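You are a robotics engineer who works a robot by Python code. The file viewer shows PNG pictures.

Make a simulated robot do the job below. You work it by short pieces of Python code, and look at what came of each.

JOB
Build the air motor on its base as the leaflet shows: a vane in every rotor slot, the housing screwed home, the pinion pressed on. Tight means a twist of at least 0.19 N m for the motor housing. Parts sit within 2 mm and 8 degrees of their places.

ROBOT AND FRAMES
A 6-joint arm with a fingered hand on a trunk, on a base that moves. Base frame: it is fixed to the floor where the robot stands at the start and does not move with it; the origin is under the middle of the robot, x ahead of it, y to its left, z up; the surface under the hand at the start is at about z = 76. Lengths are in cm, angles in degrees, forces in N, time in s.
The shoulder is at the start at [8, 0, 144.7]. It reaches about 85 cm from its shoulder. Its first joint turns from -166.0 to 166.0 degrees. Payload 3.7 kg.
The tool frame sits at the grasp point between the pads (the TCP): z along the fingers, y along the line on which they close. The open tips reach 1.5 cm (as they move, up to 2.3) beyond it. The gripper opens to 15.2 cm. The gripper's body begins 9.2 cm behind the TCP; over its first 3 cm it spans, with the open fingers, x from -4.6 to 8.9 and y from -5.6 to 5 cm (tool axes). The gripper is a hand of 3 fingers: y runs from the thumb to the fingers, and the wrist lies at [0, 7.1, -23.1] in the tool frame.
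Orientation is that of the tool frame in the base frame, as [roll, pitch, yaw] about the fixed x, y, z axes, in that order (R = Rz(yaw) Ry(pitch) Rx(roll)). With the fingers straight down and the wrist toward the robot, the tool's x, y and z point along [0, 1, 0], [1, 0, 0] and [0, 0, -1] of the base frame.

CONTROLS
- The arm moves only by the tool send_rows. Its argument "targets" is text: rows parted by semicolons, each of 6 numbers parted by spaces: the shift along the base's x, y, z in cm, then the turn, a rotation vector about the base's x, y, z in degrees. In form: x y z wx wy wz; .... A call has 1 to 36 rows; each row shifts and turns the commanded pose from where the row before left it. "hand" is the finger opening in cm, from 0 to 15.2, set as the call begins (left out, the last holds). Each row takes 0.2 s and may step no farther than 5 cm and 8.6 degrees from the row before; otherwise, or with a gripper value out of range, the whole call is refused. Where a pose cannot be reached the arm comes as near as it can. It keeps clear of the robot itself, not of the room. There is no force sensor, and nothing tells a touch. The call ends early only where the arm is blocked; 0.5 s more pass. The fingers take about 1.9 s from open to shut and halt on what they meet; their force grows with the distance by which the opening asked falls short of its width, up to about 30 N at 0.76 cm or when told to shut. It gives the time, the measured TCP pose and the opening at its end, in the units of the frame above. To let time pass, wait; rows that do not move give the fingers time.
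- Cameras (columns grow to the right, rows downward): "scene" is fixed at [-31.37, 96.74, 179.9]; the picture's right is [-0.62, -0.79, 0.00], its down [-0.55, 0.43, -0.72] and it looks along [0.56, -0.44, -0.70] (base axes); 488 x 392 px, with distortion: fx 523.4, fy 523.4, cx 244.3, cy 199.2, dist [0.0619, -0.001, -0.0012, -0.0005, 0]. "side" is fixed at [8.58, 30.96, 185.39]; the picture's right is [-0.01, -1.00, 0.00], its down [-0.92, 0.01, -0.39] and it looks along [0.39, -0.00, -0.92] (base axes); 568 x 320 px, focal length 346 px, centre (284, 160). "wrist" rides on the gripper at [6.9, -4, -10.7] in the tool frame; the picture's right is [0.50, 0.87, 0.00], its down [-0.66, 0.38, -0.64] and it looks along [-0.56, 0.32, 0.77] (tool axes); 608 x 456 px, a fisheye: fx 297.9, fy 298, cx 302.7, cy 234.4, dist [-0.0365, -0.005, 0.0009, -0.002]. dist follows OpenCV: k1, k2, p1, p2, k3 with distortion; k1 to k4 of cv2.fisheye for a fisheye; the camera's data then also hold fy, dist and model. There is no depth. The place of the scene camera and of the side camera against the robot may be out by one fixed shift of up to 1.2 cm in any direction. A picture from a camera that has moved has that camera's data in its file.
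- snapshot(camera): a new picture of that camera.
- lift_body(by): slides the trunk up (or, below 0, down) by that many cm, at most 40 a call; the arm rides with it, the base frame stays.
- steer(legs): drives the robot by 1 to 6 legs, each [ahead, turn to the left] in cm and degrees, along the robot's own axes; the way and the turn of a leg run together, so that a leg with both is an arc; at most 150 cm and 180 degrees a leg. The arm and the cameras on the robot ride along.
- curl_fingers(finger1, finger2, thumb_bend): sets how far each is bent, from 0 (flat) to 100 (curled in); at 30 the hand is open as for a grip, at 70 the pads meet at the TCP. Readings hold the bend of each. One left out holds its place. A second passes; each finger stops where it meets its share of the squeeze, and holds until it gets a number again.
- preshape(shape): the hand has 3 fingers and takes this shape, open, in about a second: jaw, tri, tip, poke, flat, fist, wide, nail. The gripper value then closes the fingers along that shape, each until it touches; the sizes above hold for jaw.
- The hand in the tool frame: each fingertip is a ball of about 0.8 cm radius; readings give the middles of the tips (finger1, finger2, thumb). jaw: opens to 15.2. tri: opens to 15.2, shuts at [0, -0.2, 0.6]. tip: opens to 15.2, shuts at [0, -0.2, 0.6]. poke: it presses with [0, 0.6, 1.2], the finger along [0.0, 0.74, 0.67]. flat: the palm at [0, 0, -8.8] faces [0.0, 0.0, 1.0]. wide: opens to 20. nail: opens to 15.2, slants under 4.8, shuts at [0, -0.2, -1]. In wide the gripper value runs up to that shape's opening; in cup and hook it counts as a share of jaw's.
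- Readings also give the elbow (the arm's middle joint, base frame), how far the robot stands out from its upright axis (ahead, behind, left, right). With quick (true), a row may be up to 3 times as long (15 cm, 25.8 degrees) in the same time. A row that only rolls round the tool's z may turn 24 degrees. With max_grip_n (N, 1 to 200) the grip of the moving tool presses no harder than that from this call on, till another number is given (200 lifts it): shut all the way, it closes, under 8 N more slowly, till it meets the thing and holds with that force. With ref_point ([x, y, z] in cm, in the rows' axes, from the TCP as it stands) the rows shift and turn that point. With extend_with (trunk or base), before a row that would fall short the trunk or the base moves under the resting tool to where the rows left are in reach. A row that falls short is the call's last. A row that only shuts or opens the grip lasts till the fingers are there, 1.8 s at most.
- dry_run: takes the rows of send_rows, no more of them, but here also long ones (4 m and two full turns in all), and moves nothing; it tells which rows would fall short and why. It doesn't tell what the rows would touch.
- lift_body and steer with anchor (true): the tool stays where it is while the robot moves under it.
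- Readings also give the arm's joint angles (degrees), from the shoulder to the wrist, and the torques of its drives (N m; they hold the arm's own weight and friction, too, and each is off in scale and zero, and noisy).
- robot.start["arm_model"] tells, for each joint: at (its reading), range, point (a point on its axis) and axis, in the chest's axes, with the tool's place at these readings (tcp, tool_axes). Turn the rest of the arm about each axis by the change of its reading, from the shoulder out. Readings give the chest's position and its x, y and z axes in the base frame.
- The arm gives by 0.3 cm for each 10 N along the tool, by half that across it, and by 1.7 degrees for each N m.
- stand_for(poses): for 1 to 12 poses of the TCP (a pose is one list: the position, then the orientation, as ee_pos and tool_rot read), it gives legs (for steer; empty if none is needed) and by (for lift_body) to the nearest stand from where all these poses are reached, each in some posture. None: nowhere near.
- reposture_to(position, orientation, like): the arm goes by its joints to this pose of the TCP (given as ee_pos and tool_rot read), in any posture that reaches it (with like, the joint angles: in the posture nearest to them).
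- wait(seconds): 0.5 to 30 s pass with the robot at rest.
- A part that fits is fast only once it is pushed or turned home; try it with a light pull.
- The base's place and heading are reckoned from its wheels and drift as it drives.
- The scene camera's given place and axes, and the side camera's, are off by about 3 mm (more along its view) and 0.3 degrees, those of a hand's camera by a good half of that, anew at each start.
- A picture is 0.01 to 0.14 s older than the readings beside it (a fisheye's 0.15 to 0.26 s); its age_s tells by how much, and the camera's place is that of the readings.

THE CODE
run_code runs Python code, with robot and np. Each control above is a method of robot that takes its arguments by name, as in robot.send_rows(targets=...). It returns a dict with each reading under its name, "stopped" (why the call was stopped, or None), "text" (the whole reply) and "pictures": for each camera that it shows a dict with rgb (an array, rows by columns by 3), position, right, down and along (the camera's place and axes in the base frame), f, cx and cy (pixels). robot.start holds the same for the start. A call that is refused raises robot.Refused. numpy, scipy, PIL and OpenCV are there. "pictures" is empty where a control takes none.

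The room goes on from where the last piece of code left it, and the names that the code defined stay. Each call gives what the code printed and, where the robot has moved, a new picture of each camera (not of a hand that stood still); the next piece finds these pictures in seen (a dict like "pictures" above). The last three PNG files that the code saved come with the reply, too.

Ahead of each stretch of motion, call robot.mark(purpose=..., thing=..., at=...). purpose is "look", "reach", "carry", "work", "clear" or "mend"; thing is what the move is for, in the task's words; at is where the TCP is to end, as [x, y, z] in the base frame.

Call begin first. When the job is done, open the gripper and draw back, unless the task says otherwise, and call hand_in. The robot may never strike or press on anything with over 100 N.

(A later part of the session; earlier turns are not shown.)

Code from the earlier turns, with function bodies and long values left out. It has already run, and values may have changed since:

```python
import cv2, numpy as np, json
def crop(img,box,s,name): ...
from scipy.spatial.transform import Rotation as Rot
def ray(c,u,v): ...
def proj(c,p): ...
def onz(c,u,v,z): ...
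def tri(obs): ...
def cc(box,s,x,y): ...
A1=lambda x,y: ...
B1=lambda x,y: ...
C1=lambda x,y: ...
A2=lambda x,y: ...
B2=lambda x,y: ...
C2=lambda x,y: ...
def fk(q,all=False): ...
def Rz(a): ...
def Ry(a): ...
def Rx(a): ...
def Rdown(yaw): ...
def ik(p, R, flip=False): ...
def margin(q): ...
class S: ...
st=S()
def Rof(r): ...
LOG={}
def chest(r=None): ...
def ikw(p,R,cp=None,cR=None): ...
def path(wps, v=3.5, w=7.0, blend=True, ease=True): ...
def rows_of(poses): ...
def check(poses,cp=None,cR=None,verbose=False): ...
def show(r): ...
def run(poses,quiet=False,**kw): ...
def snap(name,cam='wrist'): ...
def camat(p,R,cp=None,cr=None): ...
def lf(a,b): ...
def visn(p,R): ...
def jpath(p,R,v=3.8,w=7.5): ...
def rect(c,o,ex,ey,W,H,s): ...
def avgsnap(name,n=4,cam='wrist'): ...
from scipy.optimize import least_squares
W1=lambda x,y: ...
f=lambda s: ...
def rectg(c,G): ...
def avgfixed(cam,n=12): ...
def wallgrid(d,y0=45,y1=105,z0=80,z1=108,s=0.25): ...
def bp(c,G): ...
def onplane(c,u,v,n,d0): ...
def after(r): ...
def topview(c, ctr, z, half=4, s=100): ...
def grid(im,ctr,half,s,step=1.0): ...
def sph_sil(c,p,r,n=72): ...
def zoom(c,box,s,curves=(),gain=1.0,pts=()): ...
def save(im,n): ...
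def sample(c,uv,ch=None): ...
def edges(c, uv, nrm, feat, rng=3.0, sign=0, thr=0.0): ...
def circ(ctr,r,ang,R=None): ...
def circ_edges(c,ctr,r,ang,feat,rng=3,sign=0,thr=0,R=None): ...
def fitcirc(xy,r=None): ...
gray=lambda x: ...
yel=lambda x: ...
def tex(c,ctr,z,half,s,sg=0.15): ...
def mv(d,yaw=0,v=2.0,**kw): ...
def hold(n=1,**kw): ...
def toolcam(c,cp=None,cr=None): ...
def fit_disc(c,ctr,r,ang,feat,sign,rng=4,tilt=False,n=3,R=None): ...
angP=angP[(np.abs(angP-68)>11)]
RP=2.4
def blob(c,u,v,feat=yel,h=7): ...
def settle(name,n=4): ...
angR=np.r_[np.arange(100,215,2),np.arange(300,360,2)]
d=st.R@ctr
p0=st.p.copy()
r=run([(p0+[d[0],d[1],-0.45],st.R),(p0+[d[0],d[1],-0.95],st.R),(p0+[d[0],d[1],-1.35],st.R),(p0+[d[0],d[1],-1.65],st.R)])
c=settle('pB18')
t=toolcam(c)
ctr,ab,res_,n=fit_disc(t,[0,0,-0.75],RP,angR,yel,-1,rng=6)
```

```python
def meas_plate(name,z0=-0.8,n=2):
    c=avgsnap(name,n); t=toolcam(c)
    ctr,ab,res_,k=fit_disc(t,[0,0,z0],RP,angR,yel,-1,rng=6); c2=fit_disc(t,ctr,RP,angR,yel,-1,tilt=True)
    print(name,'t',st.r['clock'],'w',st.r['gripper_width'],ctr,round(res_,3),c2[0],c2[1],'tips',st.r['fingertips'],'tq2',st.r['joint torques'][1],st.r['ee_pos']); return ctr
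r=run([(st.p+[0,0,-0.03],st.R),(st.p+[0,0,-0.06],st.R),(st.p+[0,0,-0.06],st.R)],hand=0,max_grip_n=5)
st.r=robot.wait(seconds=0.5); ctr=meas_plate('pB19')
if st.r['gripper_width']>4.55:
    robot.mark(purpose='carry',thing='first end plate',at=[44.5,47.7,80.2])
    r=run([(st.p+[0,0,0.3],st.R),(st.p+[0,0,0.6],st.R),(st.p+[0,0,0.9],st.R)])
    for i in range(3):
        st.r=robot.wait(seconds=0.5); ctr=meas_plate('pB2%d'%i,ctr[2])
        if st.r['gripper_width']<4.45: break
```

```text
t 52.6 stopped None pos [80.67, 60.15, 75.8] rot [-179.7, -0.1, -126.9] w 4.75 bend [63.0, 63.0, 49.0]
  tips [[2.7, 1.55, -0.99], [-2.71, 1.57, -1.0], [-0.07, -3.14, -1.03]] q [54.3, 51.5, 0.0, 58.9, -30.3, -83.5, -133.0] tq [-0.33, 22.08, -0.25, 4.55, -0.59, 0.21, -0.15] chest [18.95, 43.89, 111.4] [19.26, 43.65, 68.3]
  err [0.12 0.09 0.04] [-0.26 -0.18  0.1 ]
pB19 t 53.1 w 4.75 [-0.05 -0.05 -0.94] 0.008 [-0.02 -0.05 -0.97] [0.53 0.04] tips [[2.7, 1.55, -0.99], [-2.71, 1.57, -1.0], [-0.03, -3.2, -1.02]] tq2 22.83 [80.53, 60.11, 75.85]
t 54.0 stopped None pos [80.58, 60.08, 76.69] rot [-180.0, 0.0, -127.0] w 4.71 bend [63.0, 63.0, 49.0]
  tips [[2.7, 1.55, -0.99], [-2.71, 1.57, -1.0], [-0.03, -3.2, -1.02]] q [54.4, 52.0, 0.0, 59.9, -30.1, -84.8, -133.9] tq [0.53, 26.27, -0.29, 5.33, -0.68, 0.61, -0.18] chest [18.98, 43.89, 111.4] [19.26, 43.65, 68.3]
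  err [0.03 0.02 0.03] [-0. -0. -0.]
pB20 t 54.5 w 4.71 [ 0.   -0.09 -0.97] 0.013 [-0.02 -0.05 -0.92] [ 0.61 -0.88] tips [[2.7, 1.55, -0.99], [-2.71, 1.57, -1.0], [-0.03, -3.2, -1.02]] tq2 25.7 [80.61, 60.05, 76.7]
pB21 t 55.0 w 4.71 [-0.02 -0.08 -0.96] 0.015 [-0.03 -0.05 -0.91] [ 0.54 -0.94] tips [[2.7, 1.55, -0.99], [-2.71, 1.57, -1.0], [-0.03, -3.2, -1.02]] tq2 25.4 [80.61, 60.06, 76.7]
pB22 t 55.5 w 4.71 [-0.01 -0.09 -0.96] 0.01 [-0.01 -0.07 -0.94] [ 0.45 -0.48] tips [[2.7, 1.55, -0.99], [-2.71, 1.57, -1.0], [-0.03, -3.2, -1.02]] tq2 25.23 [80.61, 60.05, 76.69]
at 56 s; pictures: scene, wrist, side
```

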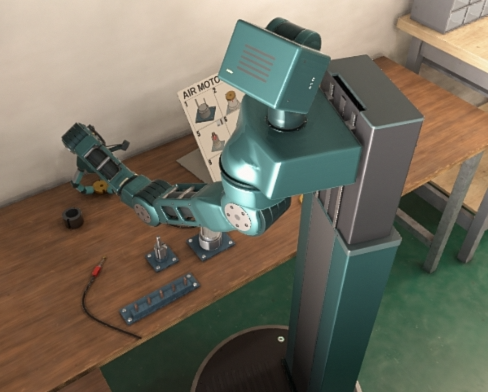

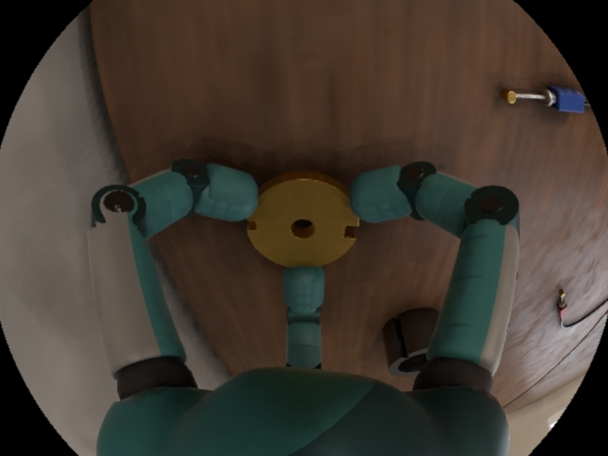

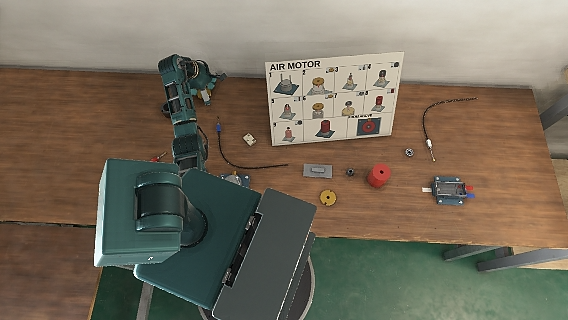

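```python
def holec(c,u,v,h=16):
    a=c['f32'][v-h:v+h+1,u-h:u+h+1,1]; lo=np.percentile(a,8); hi=np.median(a); w=np.clip((hi*0.8-a)/(hi*0.8-hi*0.6),0,1); Y,X=np.mgrid[v-h:v+h+1,u-h:u+h+1]; return np.array([(w*X).sum(),(w*Y).sum()])/w.sum()
for k in ('pB19','pB20','pB21','pB22'): print(k,np.round(holec(LOG[k],302,228),2))
cp,cR=chest()
def elbow(q,cp,cR): return cp+cR@fk(q,True)[2][3]
for H,p,yw in ((133,[80.6,60,86.7],-127),(135,[80.6,60,88.7],-127),(135,[60,53,88],-170),(135,[54,51,87],-185),(147.5,[80.6,60,101],-127),(147.5,[80.6,60,100],-127),(147.5,[70,57,96],-150),(147.5,[52,50,88],-195),(147.5,[44.5,47.7,86],-205),(147.5,[44.5,47.7,80],-205)):
    c_=np.array([cp[0],cp[1],H]); q=ikw(p,Rdown(yw),c_,cR); print(H,p,yw,q,None if q is None else elbow(q,c_,cR))
c=avgsnap('pB22',6); t=toolcam(c)
save(zoom(t,(230,160,380,290),8,gain=2.0),'a.png')
```

```text
pB19 [302.52 228.87]
pB20 [302.38 228.06]
pB21 [302.38 228.05]
pB22 [302.39 228.05]
133 [80.6, 60, 86.7] -127 [  54.48   50.29    0.     38.34  -33.37  -64.82 -121.22] [ 49.62  58.07 113.89]
135 [80.6, 60, 88.7] -127 [  54.48   50.29    0.     38.34  -33.37  -64.82 -121.22] [ 49.62  58.07 115.89]
135 [60, 53, 88] -170 [  54.98   15.78    0.     99.34  -43.42 -110.96 -104.49] [ 34.25  54.2  103.11]
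135 [54, 51, 87] -185 [  56.56    8.15    0.    107.87  -45.39 -120.09  -95.61] [ 30.07  52.98 101.72]
147.5 [80.6, 60, 101] -127 [  54.48   50.42    0.     37.62  -33.52  -64.34 -120.87] [ 49.66  58.08 128.45]
147.5 [80.6, 60, 100] -127 [  54.48   51.28    0.     33.6   -34.42  -61.71 -118.88] [ 49.93  58.15 128.88]
147.5 [70, 57, 96] -150 [  53.34   29.11    0.     67.79  -38.49  -85.71 -106.04] [ 40.94  56.35 119.39]
147.5 [52, 50, 88] -195 [  58.39    4.38    0.     87.4   -37.62 -107.05  -71.61] [ 27.94  52.35 113.74]
147.5 [44.5, 47.7, 86] -205 [  61.96   -6.49    0.     95.08  -35.38 -108.32  -64.19] [ 21.55  51.27 113.2 ]
147.5 [44.5, 47.7, 80] -205 [ 61.96  -3.63   0.    78.6  -33.63 -97.08 -56.3 ] [ 23.26  51.45 113.22]
at 56 s; pictures: a.png
```

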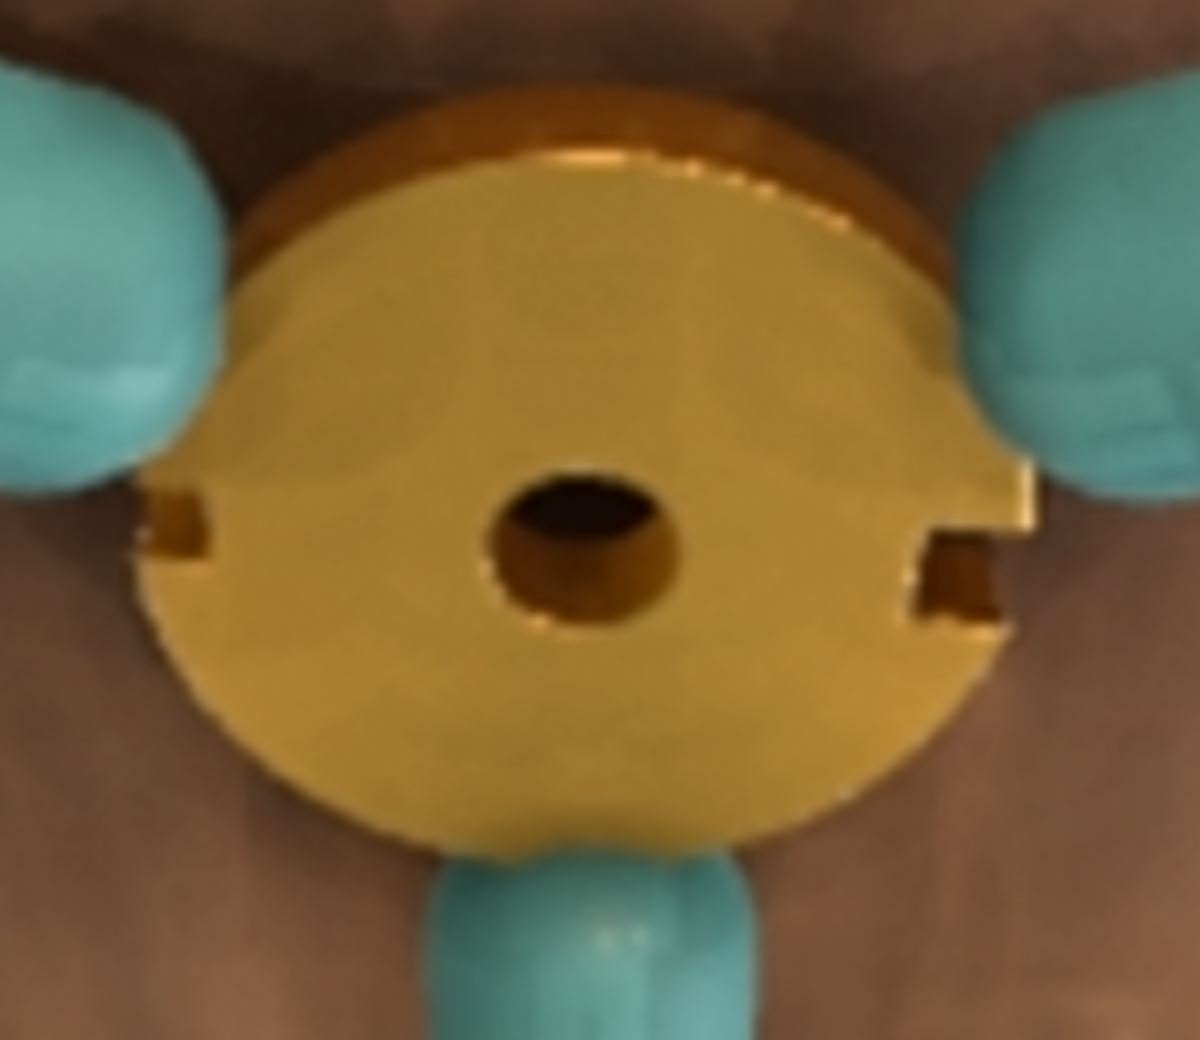

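```python
robot.mark(purpose='carry',thing='first end plate',at=[44.5,47.7,80.0])
r=robot.lift_body(by=36); after(r); st.p=st.p+[0,0,36]
if r['gripper_width']>4.55:
    ps=path([([51,49.5,93],Rdown(-185))],v=3.2,w=6)
    print(check(ps))
    r=run(ps); c=settle('m1'); show(st.r)
    print(np.round(holec(c,302,228),2))
```

```text
t 60.6 stopped None pos [80.63, 59.96, 112.61] rot [-180.0, -0.1, -127.0] w 4.71 bend [63.0, 62.0, 49.0]
  tips [[2.7, 1.55, -0.99], [-2.71, 1.57, -1.0], [-0.04, -3.11, -0.97]] q [54.4, 52.1, 0.0, 59.6, -30.2, -84.6, -133.8] tq [0.1, 26.01, -0.28, 5.92, -0.74, 0.41, -0.19] chest [19.0, 43.74, 147.35] [19.26, 43.65, 68.3]
4.782192743073011
t 63.6 stopped None pos [51.15, 49.79, 92.88] rot [-179.7, 0.0, 175.0] w 4.66 bend [63.0, 62.0, 49.0]
  tips [[2.7, 1.55, -0.99], [-2.71, 1.57, -1.0], [0.03, -3.25, -1.09]] q [57.7, 0.9, 0.0, 102.1, -41.6, -110.0, -86.8] tq [0.2, 8.27, -0.35, 5.09, -0.91, 0.01, -0.08] chest [18.98, 43.75, 147.35] [19.26, 43.65, 68.3]
  err [ 0.15  0.29 -0.12] [-0.3   0.03 -0.  ]
t 64.1 stopped None pos [51.14, 49.78, 92.91] rot [-179.7, -0.1, 175.1] w 4.66 bend [63.0, 62.0, 49.0]
  tips [[2.7, 1.55, -0.99], [-2.71, 1.57, -1.0], [0.03, -3.25, -1.09]] q [57.7, 1.0, 0.0, 102.1, -41.7, -110.0, -86.9] tq [0.21, 9.26, -0.35, 5.21, -0.94, -0.06, -0.14] chest [18.92, 43.81, 147.49] [19.26, 43.65, 68.3]
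[302.67 229.86]
at 64 s; pictures: scene, wrist, side
```

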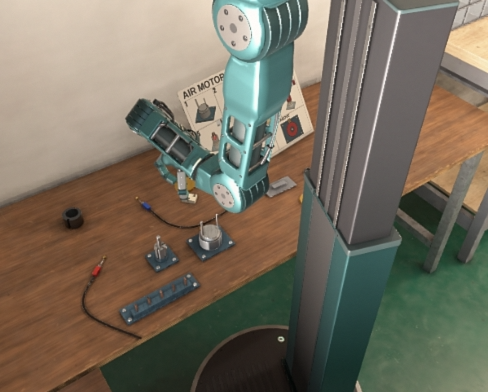

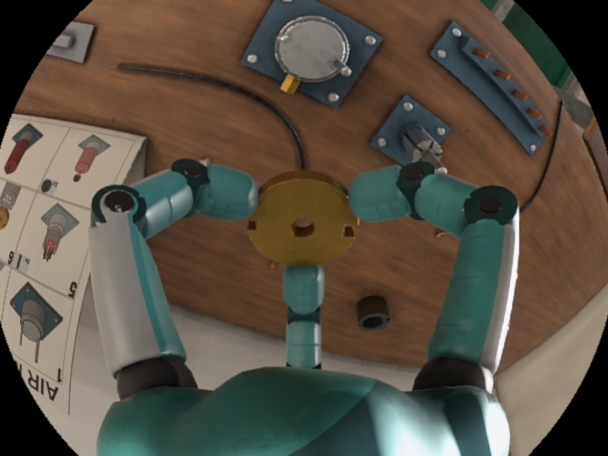

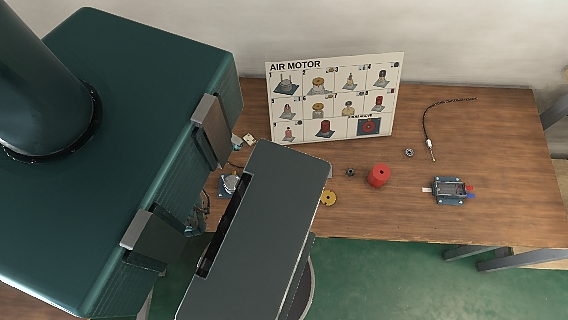

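```python
c=avgsnap('m1',8); print(c['position'])
save(zoom(c,(235,0,395,115),9,gain=1.3),'a.png')
save(zoom(c,(360,10,570,190),6.5,gain=1.4),'b.png')
ctr=[44.5,47.7]
save(grid(topview(c,ctr,80.6,4,130),ctr,4,130),'c.png')
```

```text
[ 43.82  46.4  103.53]
at 64 s; pictures: a.png, b.png, c.png
```

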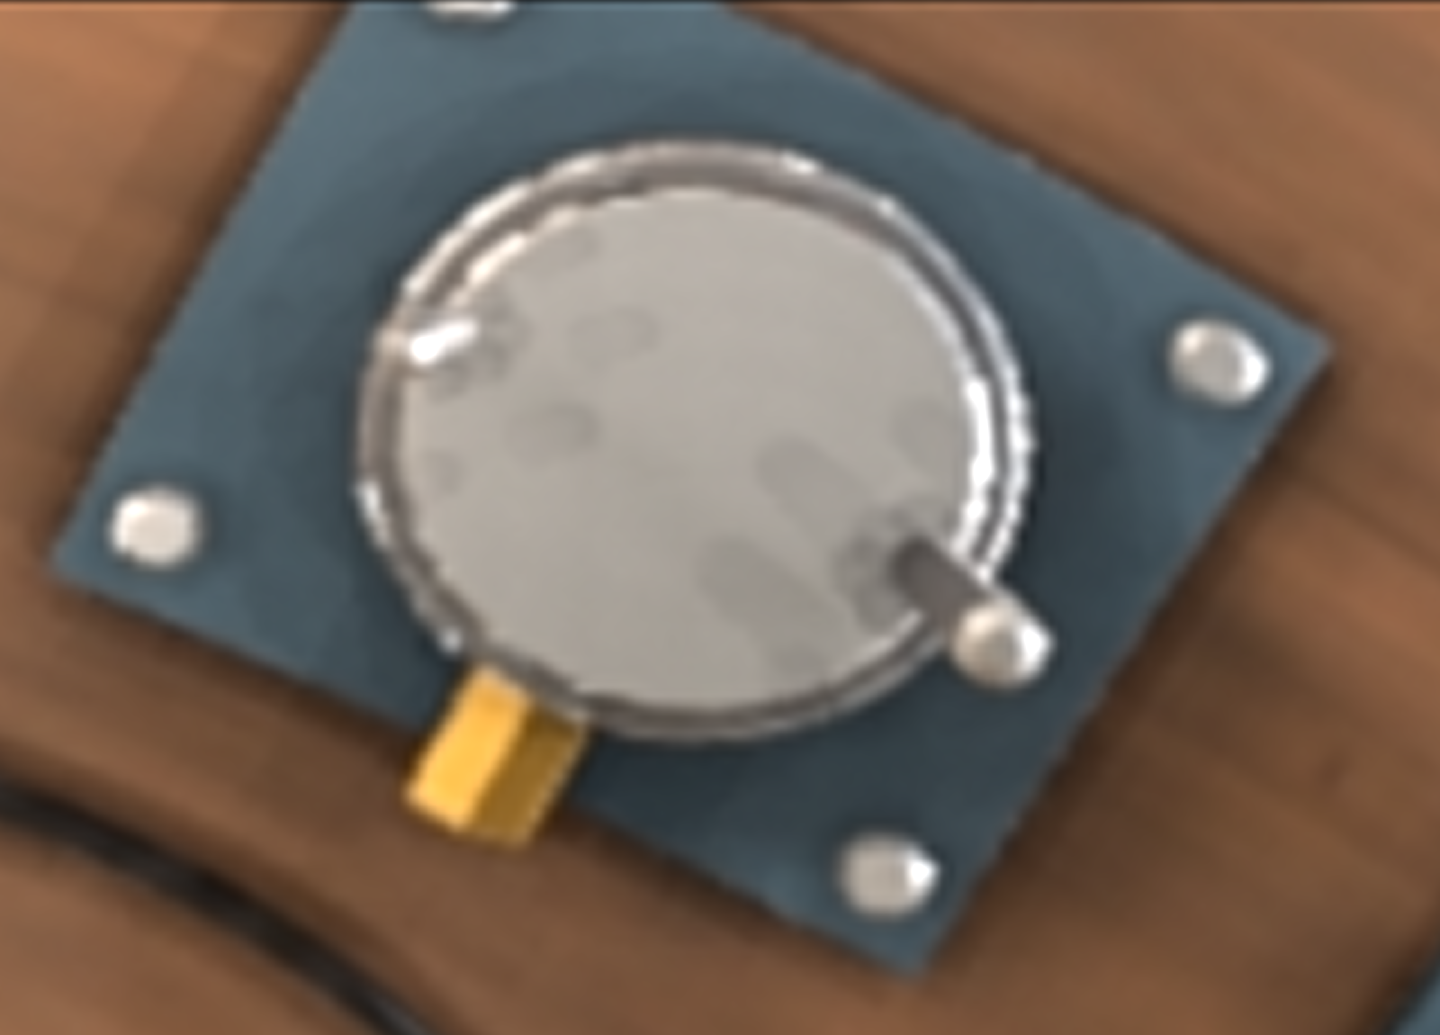

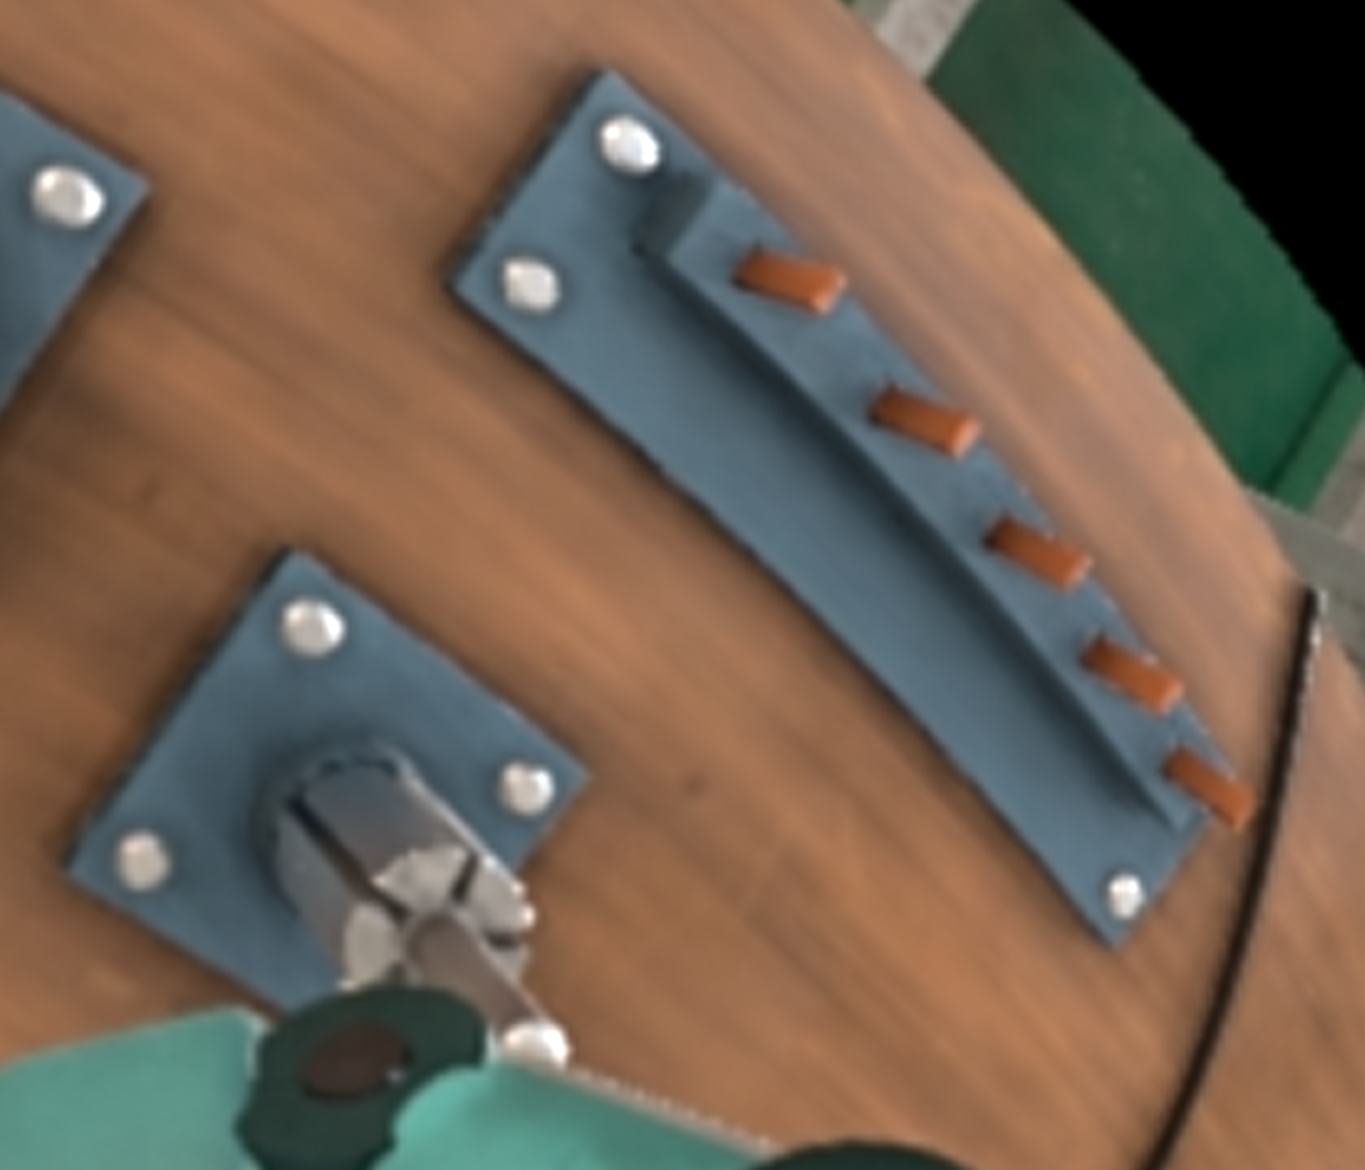

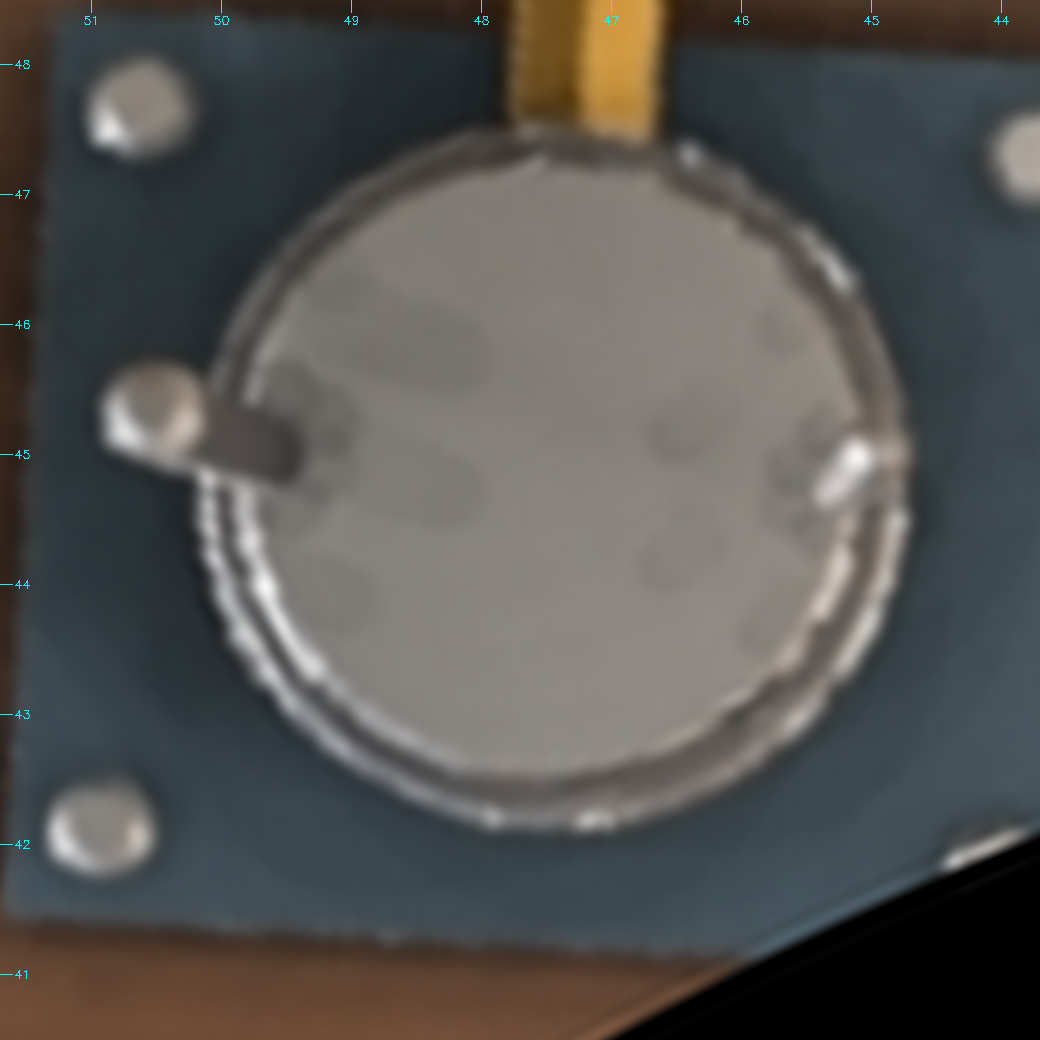

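```python
def toolview(t,z,half=3,s=150,ctr=(0,0)):
    # tool x to the right, tool y down
    return rect(t,[ctr[0]-half,ctr[1]-half,z],[1,0,0],[0,1,0],2*half,2*half,s)
def seg_edges(c,A,B,n,outdir,feat,rng=3,sign=0):
    s=np.linspace(0,1,n)[:,None]; X=np.array(A)*(1-s)+np.array(B)*s
    uv=proj(c,X); tg=proj(c,X+(np.array(B)-A)*0.01)-uv; o=proj(c,X+np.array(outdir)*0.01)-uv
    nn=np.stack([tg[:,1],-tg[:,0]],-1); nn/=np.linalg.norm(nn,axis=1,keepdims=True); nn*=np.sign((nn*o).sum(1))[:,None]
    return edges(c,uv,nn,feat,rng,sign)
def notch(c,ctr,R,ang,hw,r0,r1,feat,rng=2.5):
    # returns lateral offsets of the two side walls and the root radius, in the frame turned by ang
    Ra=R@Rz(ang); ex,ey,ez=Ra.T; out=[]
    for sg in (1,-1):
        e,s_,ok=seg_edges(c,ctr+ex*r0+ey*sg*hw,ctr+ex*r1+ey*sg*hw,6,ey*sg,feat,rng,1)
        X=onplane(c,e[:,0],e[:,1],ez,ez@ctr)-ctr; out.append(np.median(X@ey))
    e,s_,ok=seg_edges(c,ctr+ex*(r0-0.1)+ey*hw*.4,ctr+ex*(r0-0.1)-ey*hw*.4,5,-ex,feat,rng+1,1)
    X=onplane(c,e[:,0],e[:,1],ez,ez@ctr)-ctr; out.append(np.median(X@ex))
    return np.array(out)
grn=lambda x:x[...,1]
def plate_in_hand(c,aw=68,z0=-1.0,verbose=True):
    t=toolcam(c); ang=np.r_[np.arange(aw+12,132,2),np.arange(170,aw+170,2),np.arange(298,362,2)]
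    ctr,ab,res_,n=fit_disc(t,[0,0,z0],RP,ang,yel,-1,rng=5); c2,ab,res2,n=fit_disc(t,ctr,RP,ang,yel,-1,tilt=True)
    e,s_,ok=circ_edges(t,ctr,0.48,np.arange(0,360,6),grn,2.5,1); hx,hr=fitcirc(onz(t,e[ok,0],e[ok,1],ctr[2])[:,:2])
    a=notch(t,ctr,np.eye(3),aw,0.33,1.95,2.25,grn); b=notch(t,ctr,np.eye(3),aw+180,0.22,2.1,2.28,grn)
    ma,mb=(a[0]+a[1])/2,(b[0]+b[1])/2; angle=aw+np.degrees((ma+mb)/(2.1+2.19))
    if verbose: print('plate',np.round(ctr,3),round(res_,4),'tilt',c2,ab,'hole',np.round(hx,3),'wide',np.round(a,3),'narrow',np.round(b,3),'angle',round(angle,2))
    return ctr,angle
np.set_printoptions(precision=3)
for k in ('pB18','pB22','m1'): pc,pa=plate_in_hand(LOG[k])
t=toolcam(LOG['m1']); save(np.clip(toolview(t,pc[2]).astype(float)*1.8,0,255).astype(np.uint8),'a.png')
```

```text
plate [-0.082 -0.052 -0.783] 0.0072 tilt [-0.103 -0.04  -0.751] [-0.135 -0.365] hole [-0.1   -0.041  0.51 ] wide [ 0.23  -0.388  1.811] narrow [ 0.116 -0.36   2.03 ] angle 65.32
plate [-0.017 -0.076 -0.945] 0.0112 tilt [-0.061 -0.035 -0.867] [ 0.113 -1.201] hole [-0.026 -0.06   0.507] wide [ 0.205 -0.432  1.808] narrow [ 0.109 -0.364  2.016] angle 64.78
plate [-0.089 -0.062 -0.793] 0.0088 tilt [-0.109 -0.054 -0.765] [-0.26  -0.248] hole [-0.082 -0.034  0.508] wide [ 0.219 -0.36   1.85 ] narrow [ 0.078 -0.369  1.98 ] angle 65.11
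at 64 s; pictures: a.png
```

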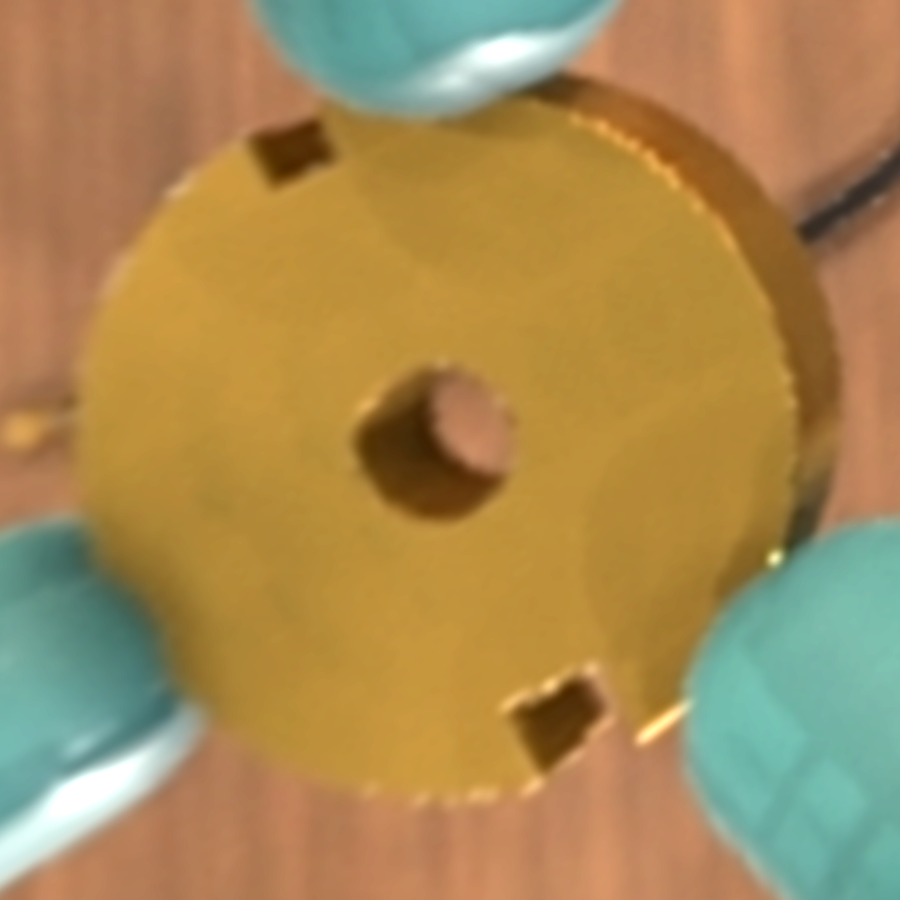

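```python
Z1=lambda x,y:cc((235,0),9,x,y)
c=LOG['m1']
print('corners',onz(c,*Z1(np.array([50,922,1335]),np.array([570,980,348])),76.63))
print('screws',onz(c,*Z1(np.array([155,888,1218]),np.array([527,875,363])),76.85))
print('pins',onz(c,*Z1(np.array([1001,425]),np.array([643,347])),85.6))
ps=path([([44.8,47.3,86.7],Rdown(151.5))],v=1.6,w=4.0); print(len(ps),check(ps))
r=run(ps); c=settle('m2',6); show(st.r); print(c['position'])
pc,pa=plate_in_hand(c,65)
save(zoom(c,(200,60,410,280),5.5,gain=1.3),'a.png')
```

```text
corners [[48.69  42.405 76.63 ]
 [49.187 52.201 76.63 ]
 [41.067 52.635 76.63 ]]
screws [[47.868 43.243 76.85 ]
 [48.285 51.327 76.85 ]
 [41.855 51.67  76.85 ]]
pins [[44.989 49.618 85.6  ]
 [44.724 45.39  85.6  ]]
8 3.873426400442739
t 66.2 stopped None pos [44.91, 47.28, 86.63] rot [179.9, 0.1, 151.6] w 4.68 bend [63.0, 62.0, 49.0]
  tips [[2.6, 1.39, -1.01], [-2.71, 1.57, -1.0], [0.03, -3.25, -1.09]] q [62.9, -5.4, 0.0, 95.5, -35.0, -110.9, -63.0] tq [-0.26, 5.83, -0.29, 4.77, -0.74, -0.46, -0.06] chest [18.95, 43.82, 147.49] [19.26, 43.65, 68.3]
  err [ 0.11 -0.02 -0.07] [ 0.04  -0.136  0.1  ]
t 66.7 stopped None pos [44.9, 47.29, 86.64] rot [179.9, 0.0, 151.6] w 4.68 bend [63.0, 62.0, 49.0]
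  tips [[2.6, 1.39, -1.01], [-2.71, 1.57, -1.0], [0.03, -3.25, -1.09]] q [62.9, -5.4, 0.0, 95.5, -35.0, -111.0, -63.0] tq [0.23, 6.17, -0.37, 5.02, -0.81, -0.39, -0.15] chest [18.94, 43.82, 147.49] [19.26, 43.65, 68.3]
[37.01 47.3  97.27]
plate [-0.132 -0.023 -0.751] 0.0075 tilt [-0.131 -0.037 -0.767] [-0.267  0.543] hole [-0.132 -0.012  0.505] wide [ 0.329 -0.216  1.828] narrow [ 0.214 -0.229  2.014] angle 65.65
at 67 s; pictures: scene, wrist, side, a.png
```

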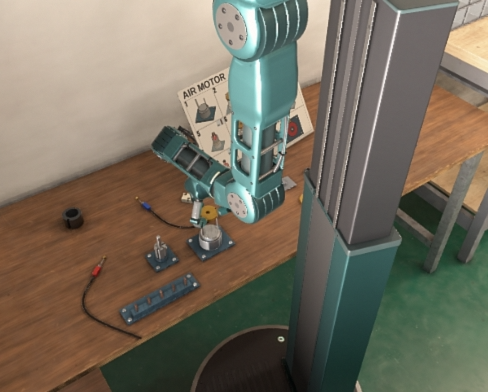

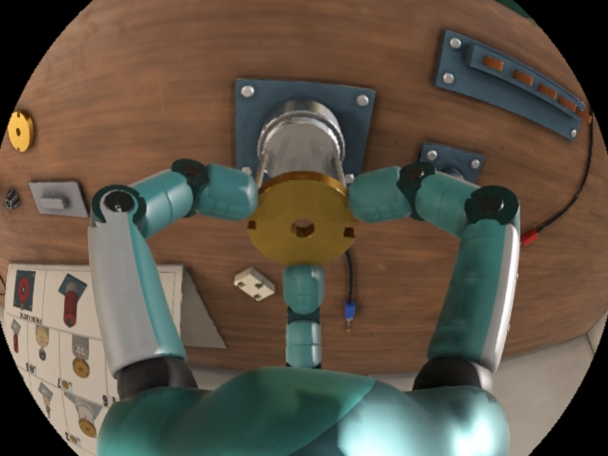

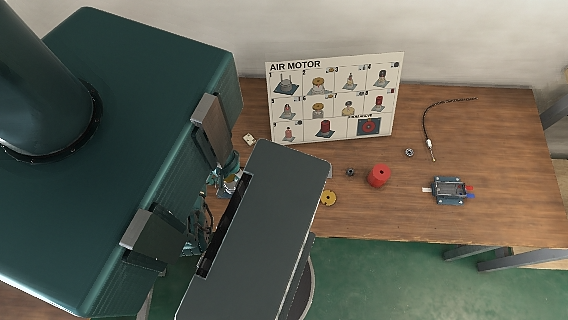

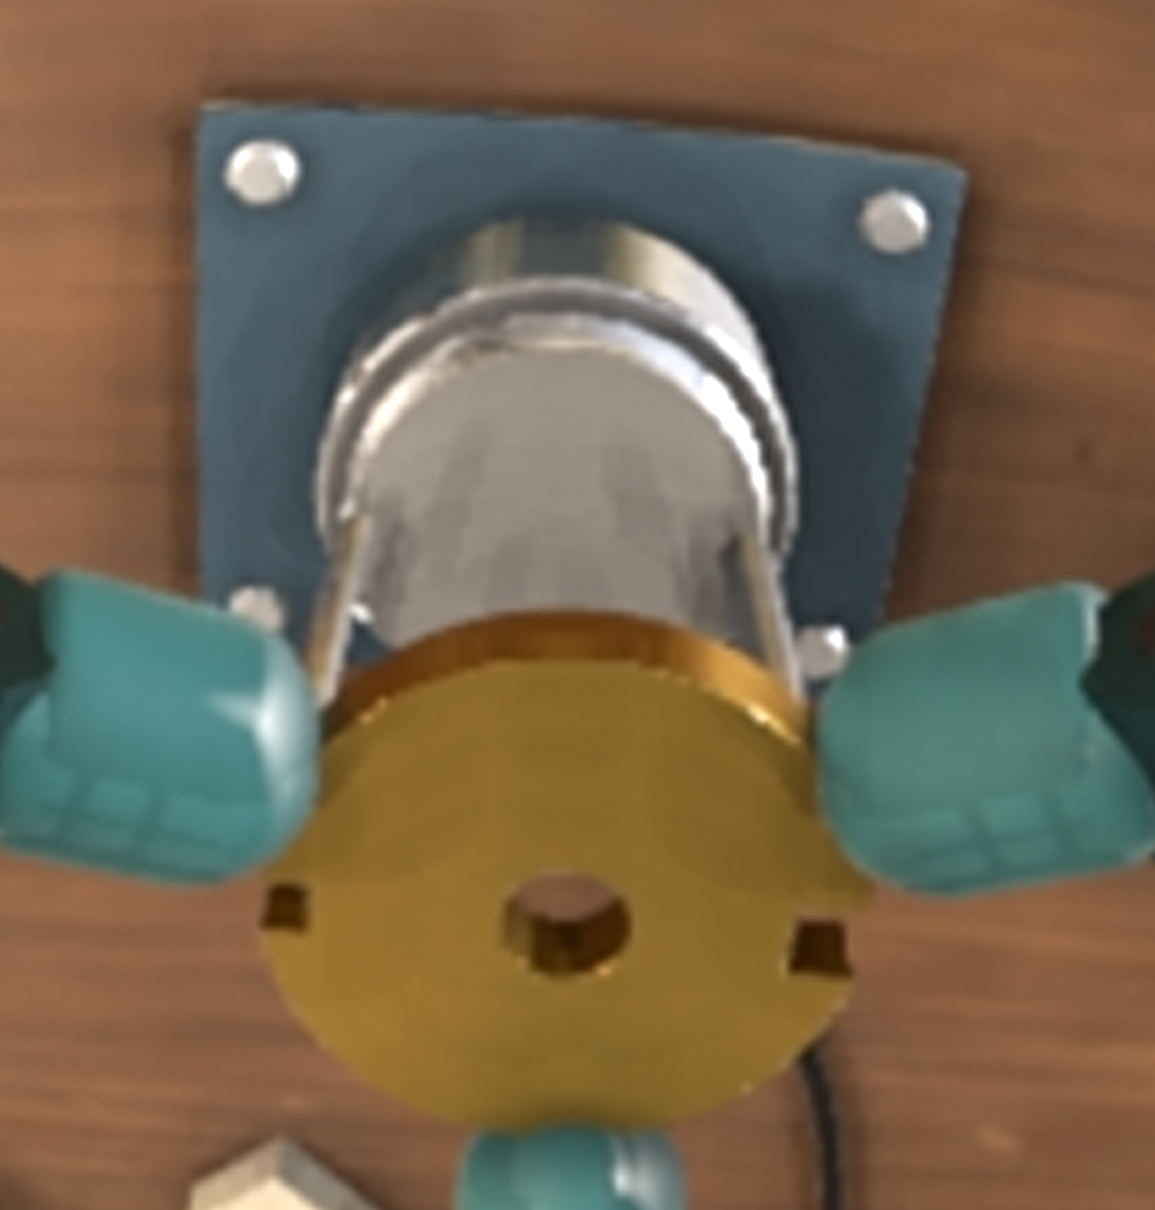

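```python
ZS=76.8
def screwc(c,P3,rad=0.42):
    uv=proj(c,P3); ring=proj(c,circ(P3,rad,np.arange(0,360,15)))
    if not np.isfinite(uv).all() or (np.array(P3)-c['position'])@c['along']<0: return None
    rp=np.linalg.norm(ring-uv,axis=1); h=int(np.ceil(rp.max()+6)); u,v=np.round(uv).astype(int)
    if u-h<0 or v-rp.max()-2<0 or u+h>=608 or v+h>=456 or np.hypot(u-303,v-234)>305: return None
    s=4; t=np.arange(-h,h+.01,1/s); G=np.stack(np.meshgrid(u+t,v+t),-1); im=sample(c,G)
    a=im[...,0]; neutral=(np.abs(im[...,0]-im[...,2])<0.22*im.mean(-1)+4)
    d=np.linalg.norm(G-uv,axis=-1)
    lo=np.percentile(a[d<h],25); hi=np.percentile(a[(d<rp.max()+3)],88)
    m=((a>lo+0.33*(hi-lo))&neutral).astype(np.uint8)
    n,lab,stt,cen=cv2.connectedComponentsWithStats(m)
    A0=cv2.contourArea(ring.astype(np.float32))*s*s; best=None
    for i in range(1,n):
        p=np.array([u-h,v-h])+cen[i]/s
        if np.linalg.norm(p-uv)<5 and 0.75<stt[i,4]/A0<1.75:
            cnt=cv2.findContours((lab==i).astype(np.uint8),cv2.RETR_EXTERNAL,cv2.CHAIN_APPROX_NONE)[0][0]
            if len(cnt)<12: continue
            (ex_,ey_),ax,an=cv2.fitEllipse(cnt); fill=stt[i,4]/(np.pi*ax[0]*ax[1]/4)
            pe=np.array([u-h+ex_/s,v-h+ey_/s])
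            if 0.97<fill<1.16 and np.linalg.norm(pe-p)<0.25: best=((p+pe)/2,stt[i,4]/A0)
    return best
c=LOG['m1']; Z2=lambda x,y:cc((360,10),6.5,x,y)
MAP={'bFR':onz(c,*Z1(155,527),ZS),'bFL':onz(c,*Z1(888,875),ZS),'bNL':onz(c,*Z1(1218,363),ZS),
'rNR':onz(c,*Z2(313,628),ZS),'rNL':onz(c,*Z2(526,788),ZS),'rFR':onz(c,*Z2(142,860),ZS),
'kNR':onz(c,*Z2(629,145),ZS),'kFR':onz(c,*Z2(530,285),ZS),'kFL':onz(c,*Z2(1125,895),ZS)}
MAP['bNR']=MAP['bFR']+MAP['bNL']-MAP['bFL']; MAP['rFL']=MAP['rFR']+MAP['rNL']-MAP['rNR']; MAP['kNL']=MAP['kNR']+MAP['kFL']-MAP['kFR']
def detect(c,cam=None):
    cam=cam or c; cam=dict(cam); cam['f32']=c['f32']; cam['rgb']=c['rgb']; o={}
    for k,p in MAP.items():
        b=screwc(cam,p)
        if b is not None: o[k]=b[0]
    return o
for k in ('m1','m2','pB0'):
    o=detect(LOG[k]); LOG[k]['obs']=o; print(k,{n:np.round(v-proj(LOG[k],MAP[n]),2).tolist() for n,v in o.items()})
print(MAP)
save(zoom(LOG['m2'],(220,20,600,200),3.6,pts=[np.array(list(LOG['m2']['obs'].values()))]),'a.png')
```

```text
m1 {'bFR': [-0.05, -0.07], 'bFL': [-0.06, 0.13], 'bNL': [0.16, -0.25], 'rNR': [-0.03, -0.27], 'rNL': [0.23, -0.03], 'rFR': [-0.05, 0.06], 'kNR': [0.08, -0.31], 'kFR': [0.08, -0.14], 'kFL': [0.17, 0.18]}
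m2 {'bNL': [-1.53, 0.09], 'rNR': [-1.78, 0.24], 'rNL': [-1.34, 0.03], 'kNR': [-1.91, 0.51], 'kFR': [-1.67, 0.01], 'kFL': [-0.87, 1.03], 'bNR': [-0.1, -0.12]}
pB0 {'rNR': [-2.04, -0.74]}
{'bFR': array([47.876, 43.237, 76.8  ]), 'bFL': array([48.294, 51.336, 76.8  ]), 'bNL': array([41.852, 51.68 , 76.8  ]), 'rNR': array([45.607, 57.951, 76.8  ]), 'rNL': array([45.876, 62.432, 76.8  ]), 'rFR': array([50.12, 57.63, 76.8 ]), 'kNR': array([36.126, 58.178, 76.8  ]), 'kFR': array([39.105, 57.996, 76.8  ]), 'kFL': array([39.941, 74.822, 76.8  ]), 'bNR': array([41.434, 43.58 , 76.8  ]), 'rFL': array([50.389, 62.112, 76.8  ]), 'kNL': array([36.961, 75.004, 76.8  ])}
at 67 s; pictures: a.png
```

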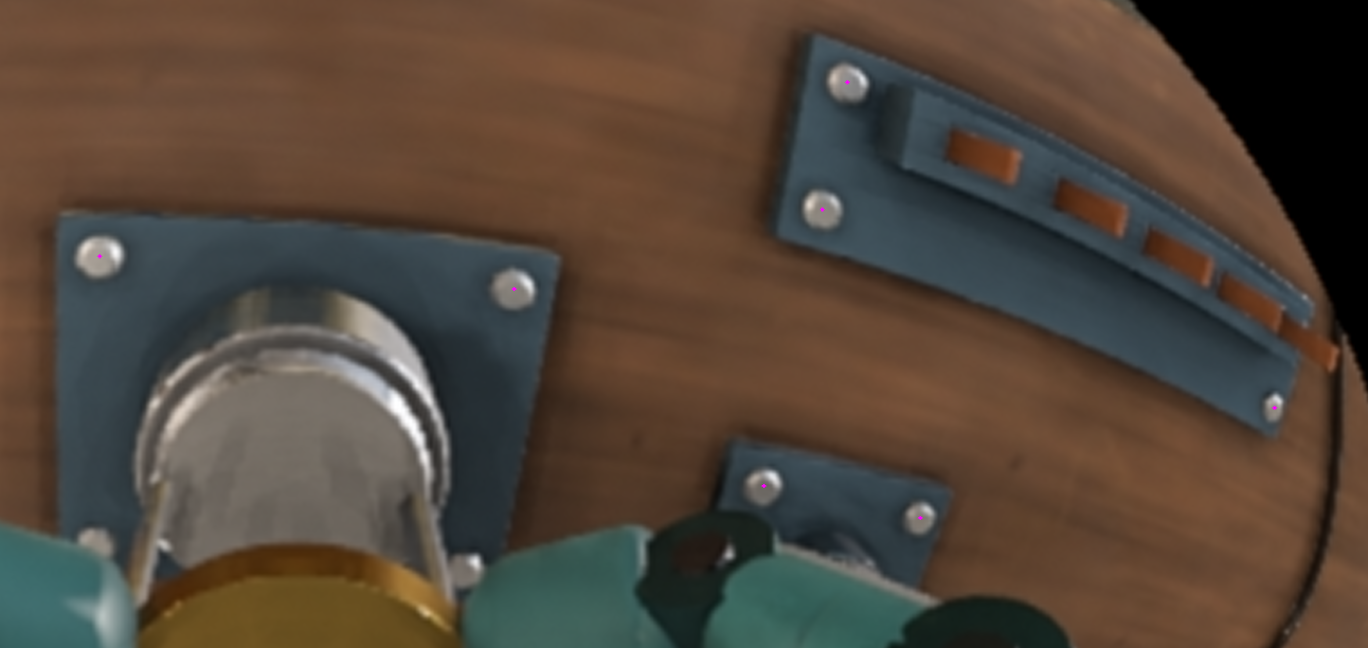

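```python
CAMP=np.array([6.93,-4.0,-10.7]); s40,c40=np.sin(np.radians(40)),np.cos(np.radians(40)); c30=np.cos(np.radians(30))
CAMR=np.array([[0.5,c30,0],[-c30*c40,0.5*c40,-s40],[-c30*s40,0.5*s40,c40]]); CAMP0,CAMR0=CAMP.copy(),CAMR.copy(); ct=camat([0,0,0],np.eye(3))
def pose_from_cam(c):
    R=Rot.from_matrix(np.array([c['right'],c['down'],c['along']]).T@CAMR0).as_matrix(); return c['position']-R@CAMP0,R
D=[]
for k,c in LOG.items():
    if 'tcp' in c and c.get('model')=='fisheye':
        p,R=pose_from_cam(c); D.append(np.r_[p-c['tcp'],Rot.from_matrix(R@c['R'].T).as_rotvec(degrees=True)])
D=np.array(D); print(D.mean(0),D.std(0))
def prior_pose(c):
    p,R=pose_from_cam(c); return (p+c['tcp'])/2,Rot.from_rotvec(Rot.from_matrix(R@c['R'].T).as_rotvec()/2).as_matrix()@c['R']
rv=lambda w:Rot.from_rotvec(w,degrees=True).as_matrix()
def mapfrom(m):
    M={}; z=m[12]
    for i,n in enumerate('brk'):
        cx,cy,a,b=m[4*i:4*i+4]; th=m[13+i]
        for s1,n1 in ((1,'F'),(-1,'N')):
            for s2,n2 in ((1,'L'),(-1,'R')): M[n+n1+n2]=np.array([cx,cy,z])+Rz(th)@[s1*a,s2*b,0]
    return M
m0=np.array([44.87,47.46,3.22,4.05,48.0,60.0,2.26,2.25,38.0,66.5,1.5,8.42,76.8,-3,-3,-3])
def bundle(keys,m0,mount0=np.zeros(6),pix=0.15,zprior=(76.8,0.15),groups=None,verbose=True):
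    pri=[prior_pose(LOG[k]) for k in keys]; ng=0 if groups is None else max(groups)
    def unpack(x):
        m=x[:16]; mt=x[16:22]; cams=[]; poses=[]
        for i,k in enumerate(keys):
            d=x[22+6*i:28+6*i]; p=pri[i][0]+d[:3]; R=rv(d[3:])@pri[i][1]
            if groups is not None and groups[i]>0:
                g=x[22+6*len(keys)+3*(groups[i]-1):][:3]; o=np.array([45,47.5,0.]); p=Rz(g[2])@(p-o)+o+[g[0],g[1],0]; R=Rz(g[2])@R
            poses.append((p,R)); cams.append(camat(p,R,CAMP0+mt[:3],CAMR0@rv(mt[3:]).T))
        return m,mt,cams,poses
    def f(x):
        m,mt,cams,_=unpack(x); M=mapfrom(m); o=[]
        for i,k in enumerate(keys):
            ob=LOG[k]['obs']
            if ob: o.append(((proj(cams[i],np.array([M[n] for n in ob]))-np.array(list(ob.values())))/pix).ravel())
            d=x[22+6*i:28+6*i]; o+= [d[:3]/0.06,d[3:]/0.08]
        o+=[mt[:3]/0.12,mt[3:]/0.2,[(m[12]-zprior[0])/zprior[1],(m[13]-m[14])/0.05,(m[13]-m[15])/0.05,(m[6]-m[7])/0.005]]
        return np.concatenate(o)
    s=least_squares(f,np.r_[m0,mount0,np.zeros(6*len(keys)+3*ng)],loss='soft_l1',f_scale=2)
    m,mt,cams,poses=unpack(s.x); cov=np.linalg.pinv(s.jac.T@s.jac); sd_=np.sqrt(np.diag(cov))
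    for i,k in enumerate(keys):
        LOG[k]['fit']=poses[i]; cams[i]['f32']=LOG[k]['f32']; cams[i]['rgb']=LOG[k]['rgb']; LOG[k]['cam']=cams[i]
        if verbose:
            M=mapfrom(m); ob=LOG[k]['obs']; rr=proj(cams[i],np.array([M[n] for n in ob]))-np.array(list(ob.values()))
            print(k,'d',s.x[22+6*i:28+6*i],'rms',np.sqrt((rr**2).mean()).round(2),len(ob))
    print('map',m,'\nmount',mt,'+-',sd_[16:22],'\ngroups',s.x[22+6*len(keys):])
    return m,mt
Z3=lambda x,y:np.array(cc((200,60),5.5,x,y))
mp,mt=bundle(['m1','m2'],m0); MAP=mapfrom(mp)
c=LOG['pB0']; cam=camat(*prior_pose(c),CAMP0+mt[:3],CAMR0@rv(mt[3:]).T)
save(zoom(c,(470,0,560,165),7,pts=[proj(cam,np.array(list(MAP.values())))]),'a.png')
```

```text
[ 0.028  0.109 -0.005  0.044  0.034 -0.026] [0.075 0.088 0.067 0.118 0.089 0.103]
m1 d [-0.019 -0.081 -0.052  0.008 -0.015 -0.025] rms 0.14 9
m2 d [ 0.019  0.081  0.078 -0.052  0.003  0.037] rms 0.09 7
map [44.835 47.332  3.272  4.074 47.969 60.007  2.28   2.279 37.953 66.449  1.49   8.472 76.683 -3.001 -3.025 -2.993] 
mount [ 0.127 -0.    -0.071  0.244 -0.197 -0.095] +- [0.13  0.111 0.12  0.164 0.17  0.205] 
groups []
at 67 s; pictures: a.png
```

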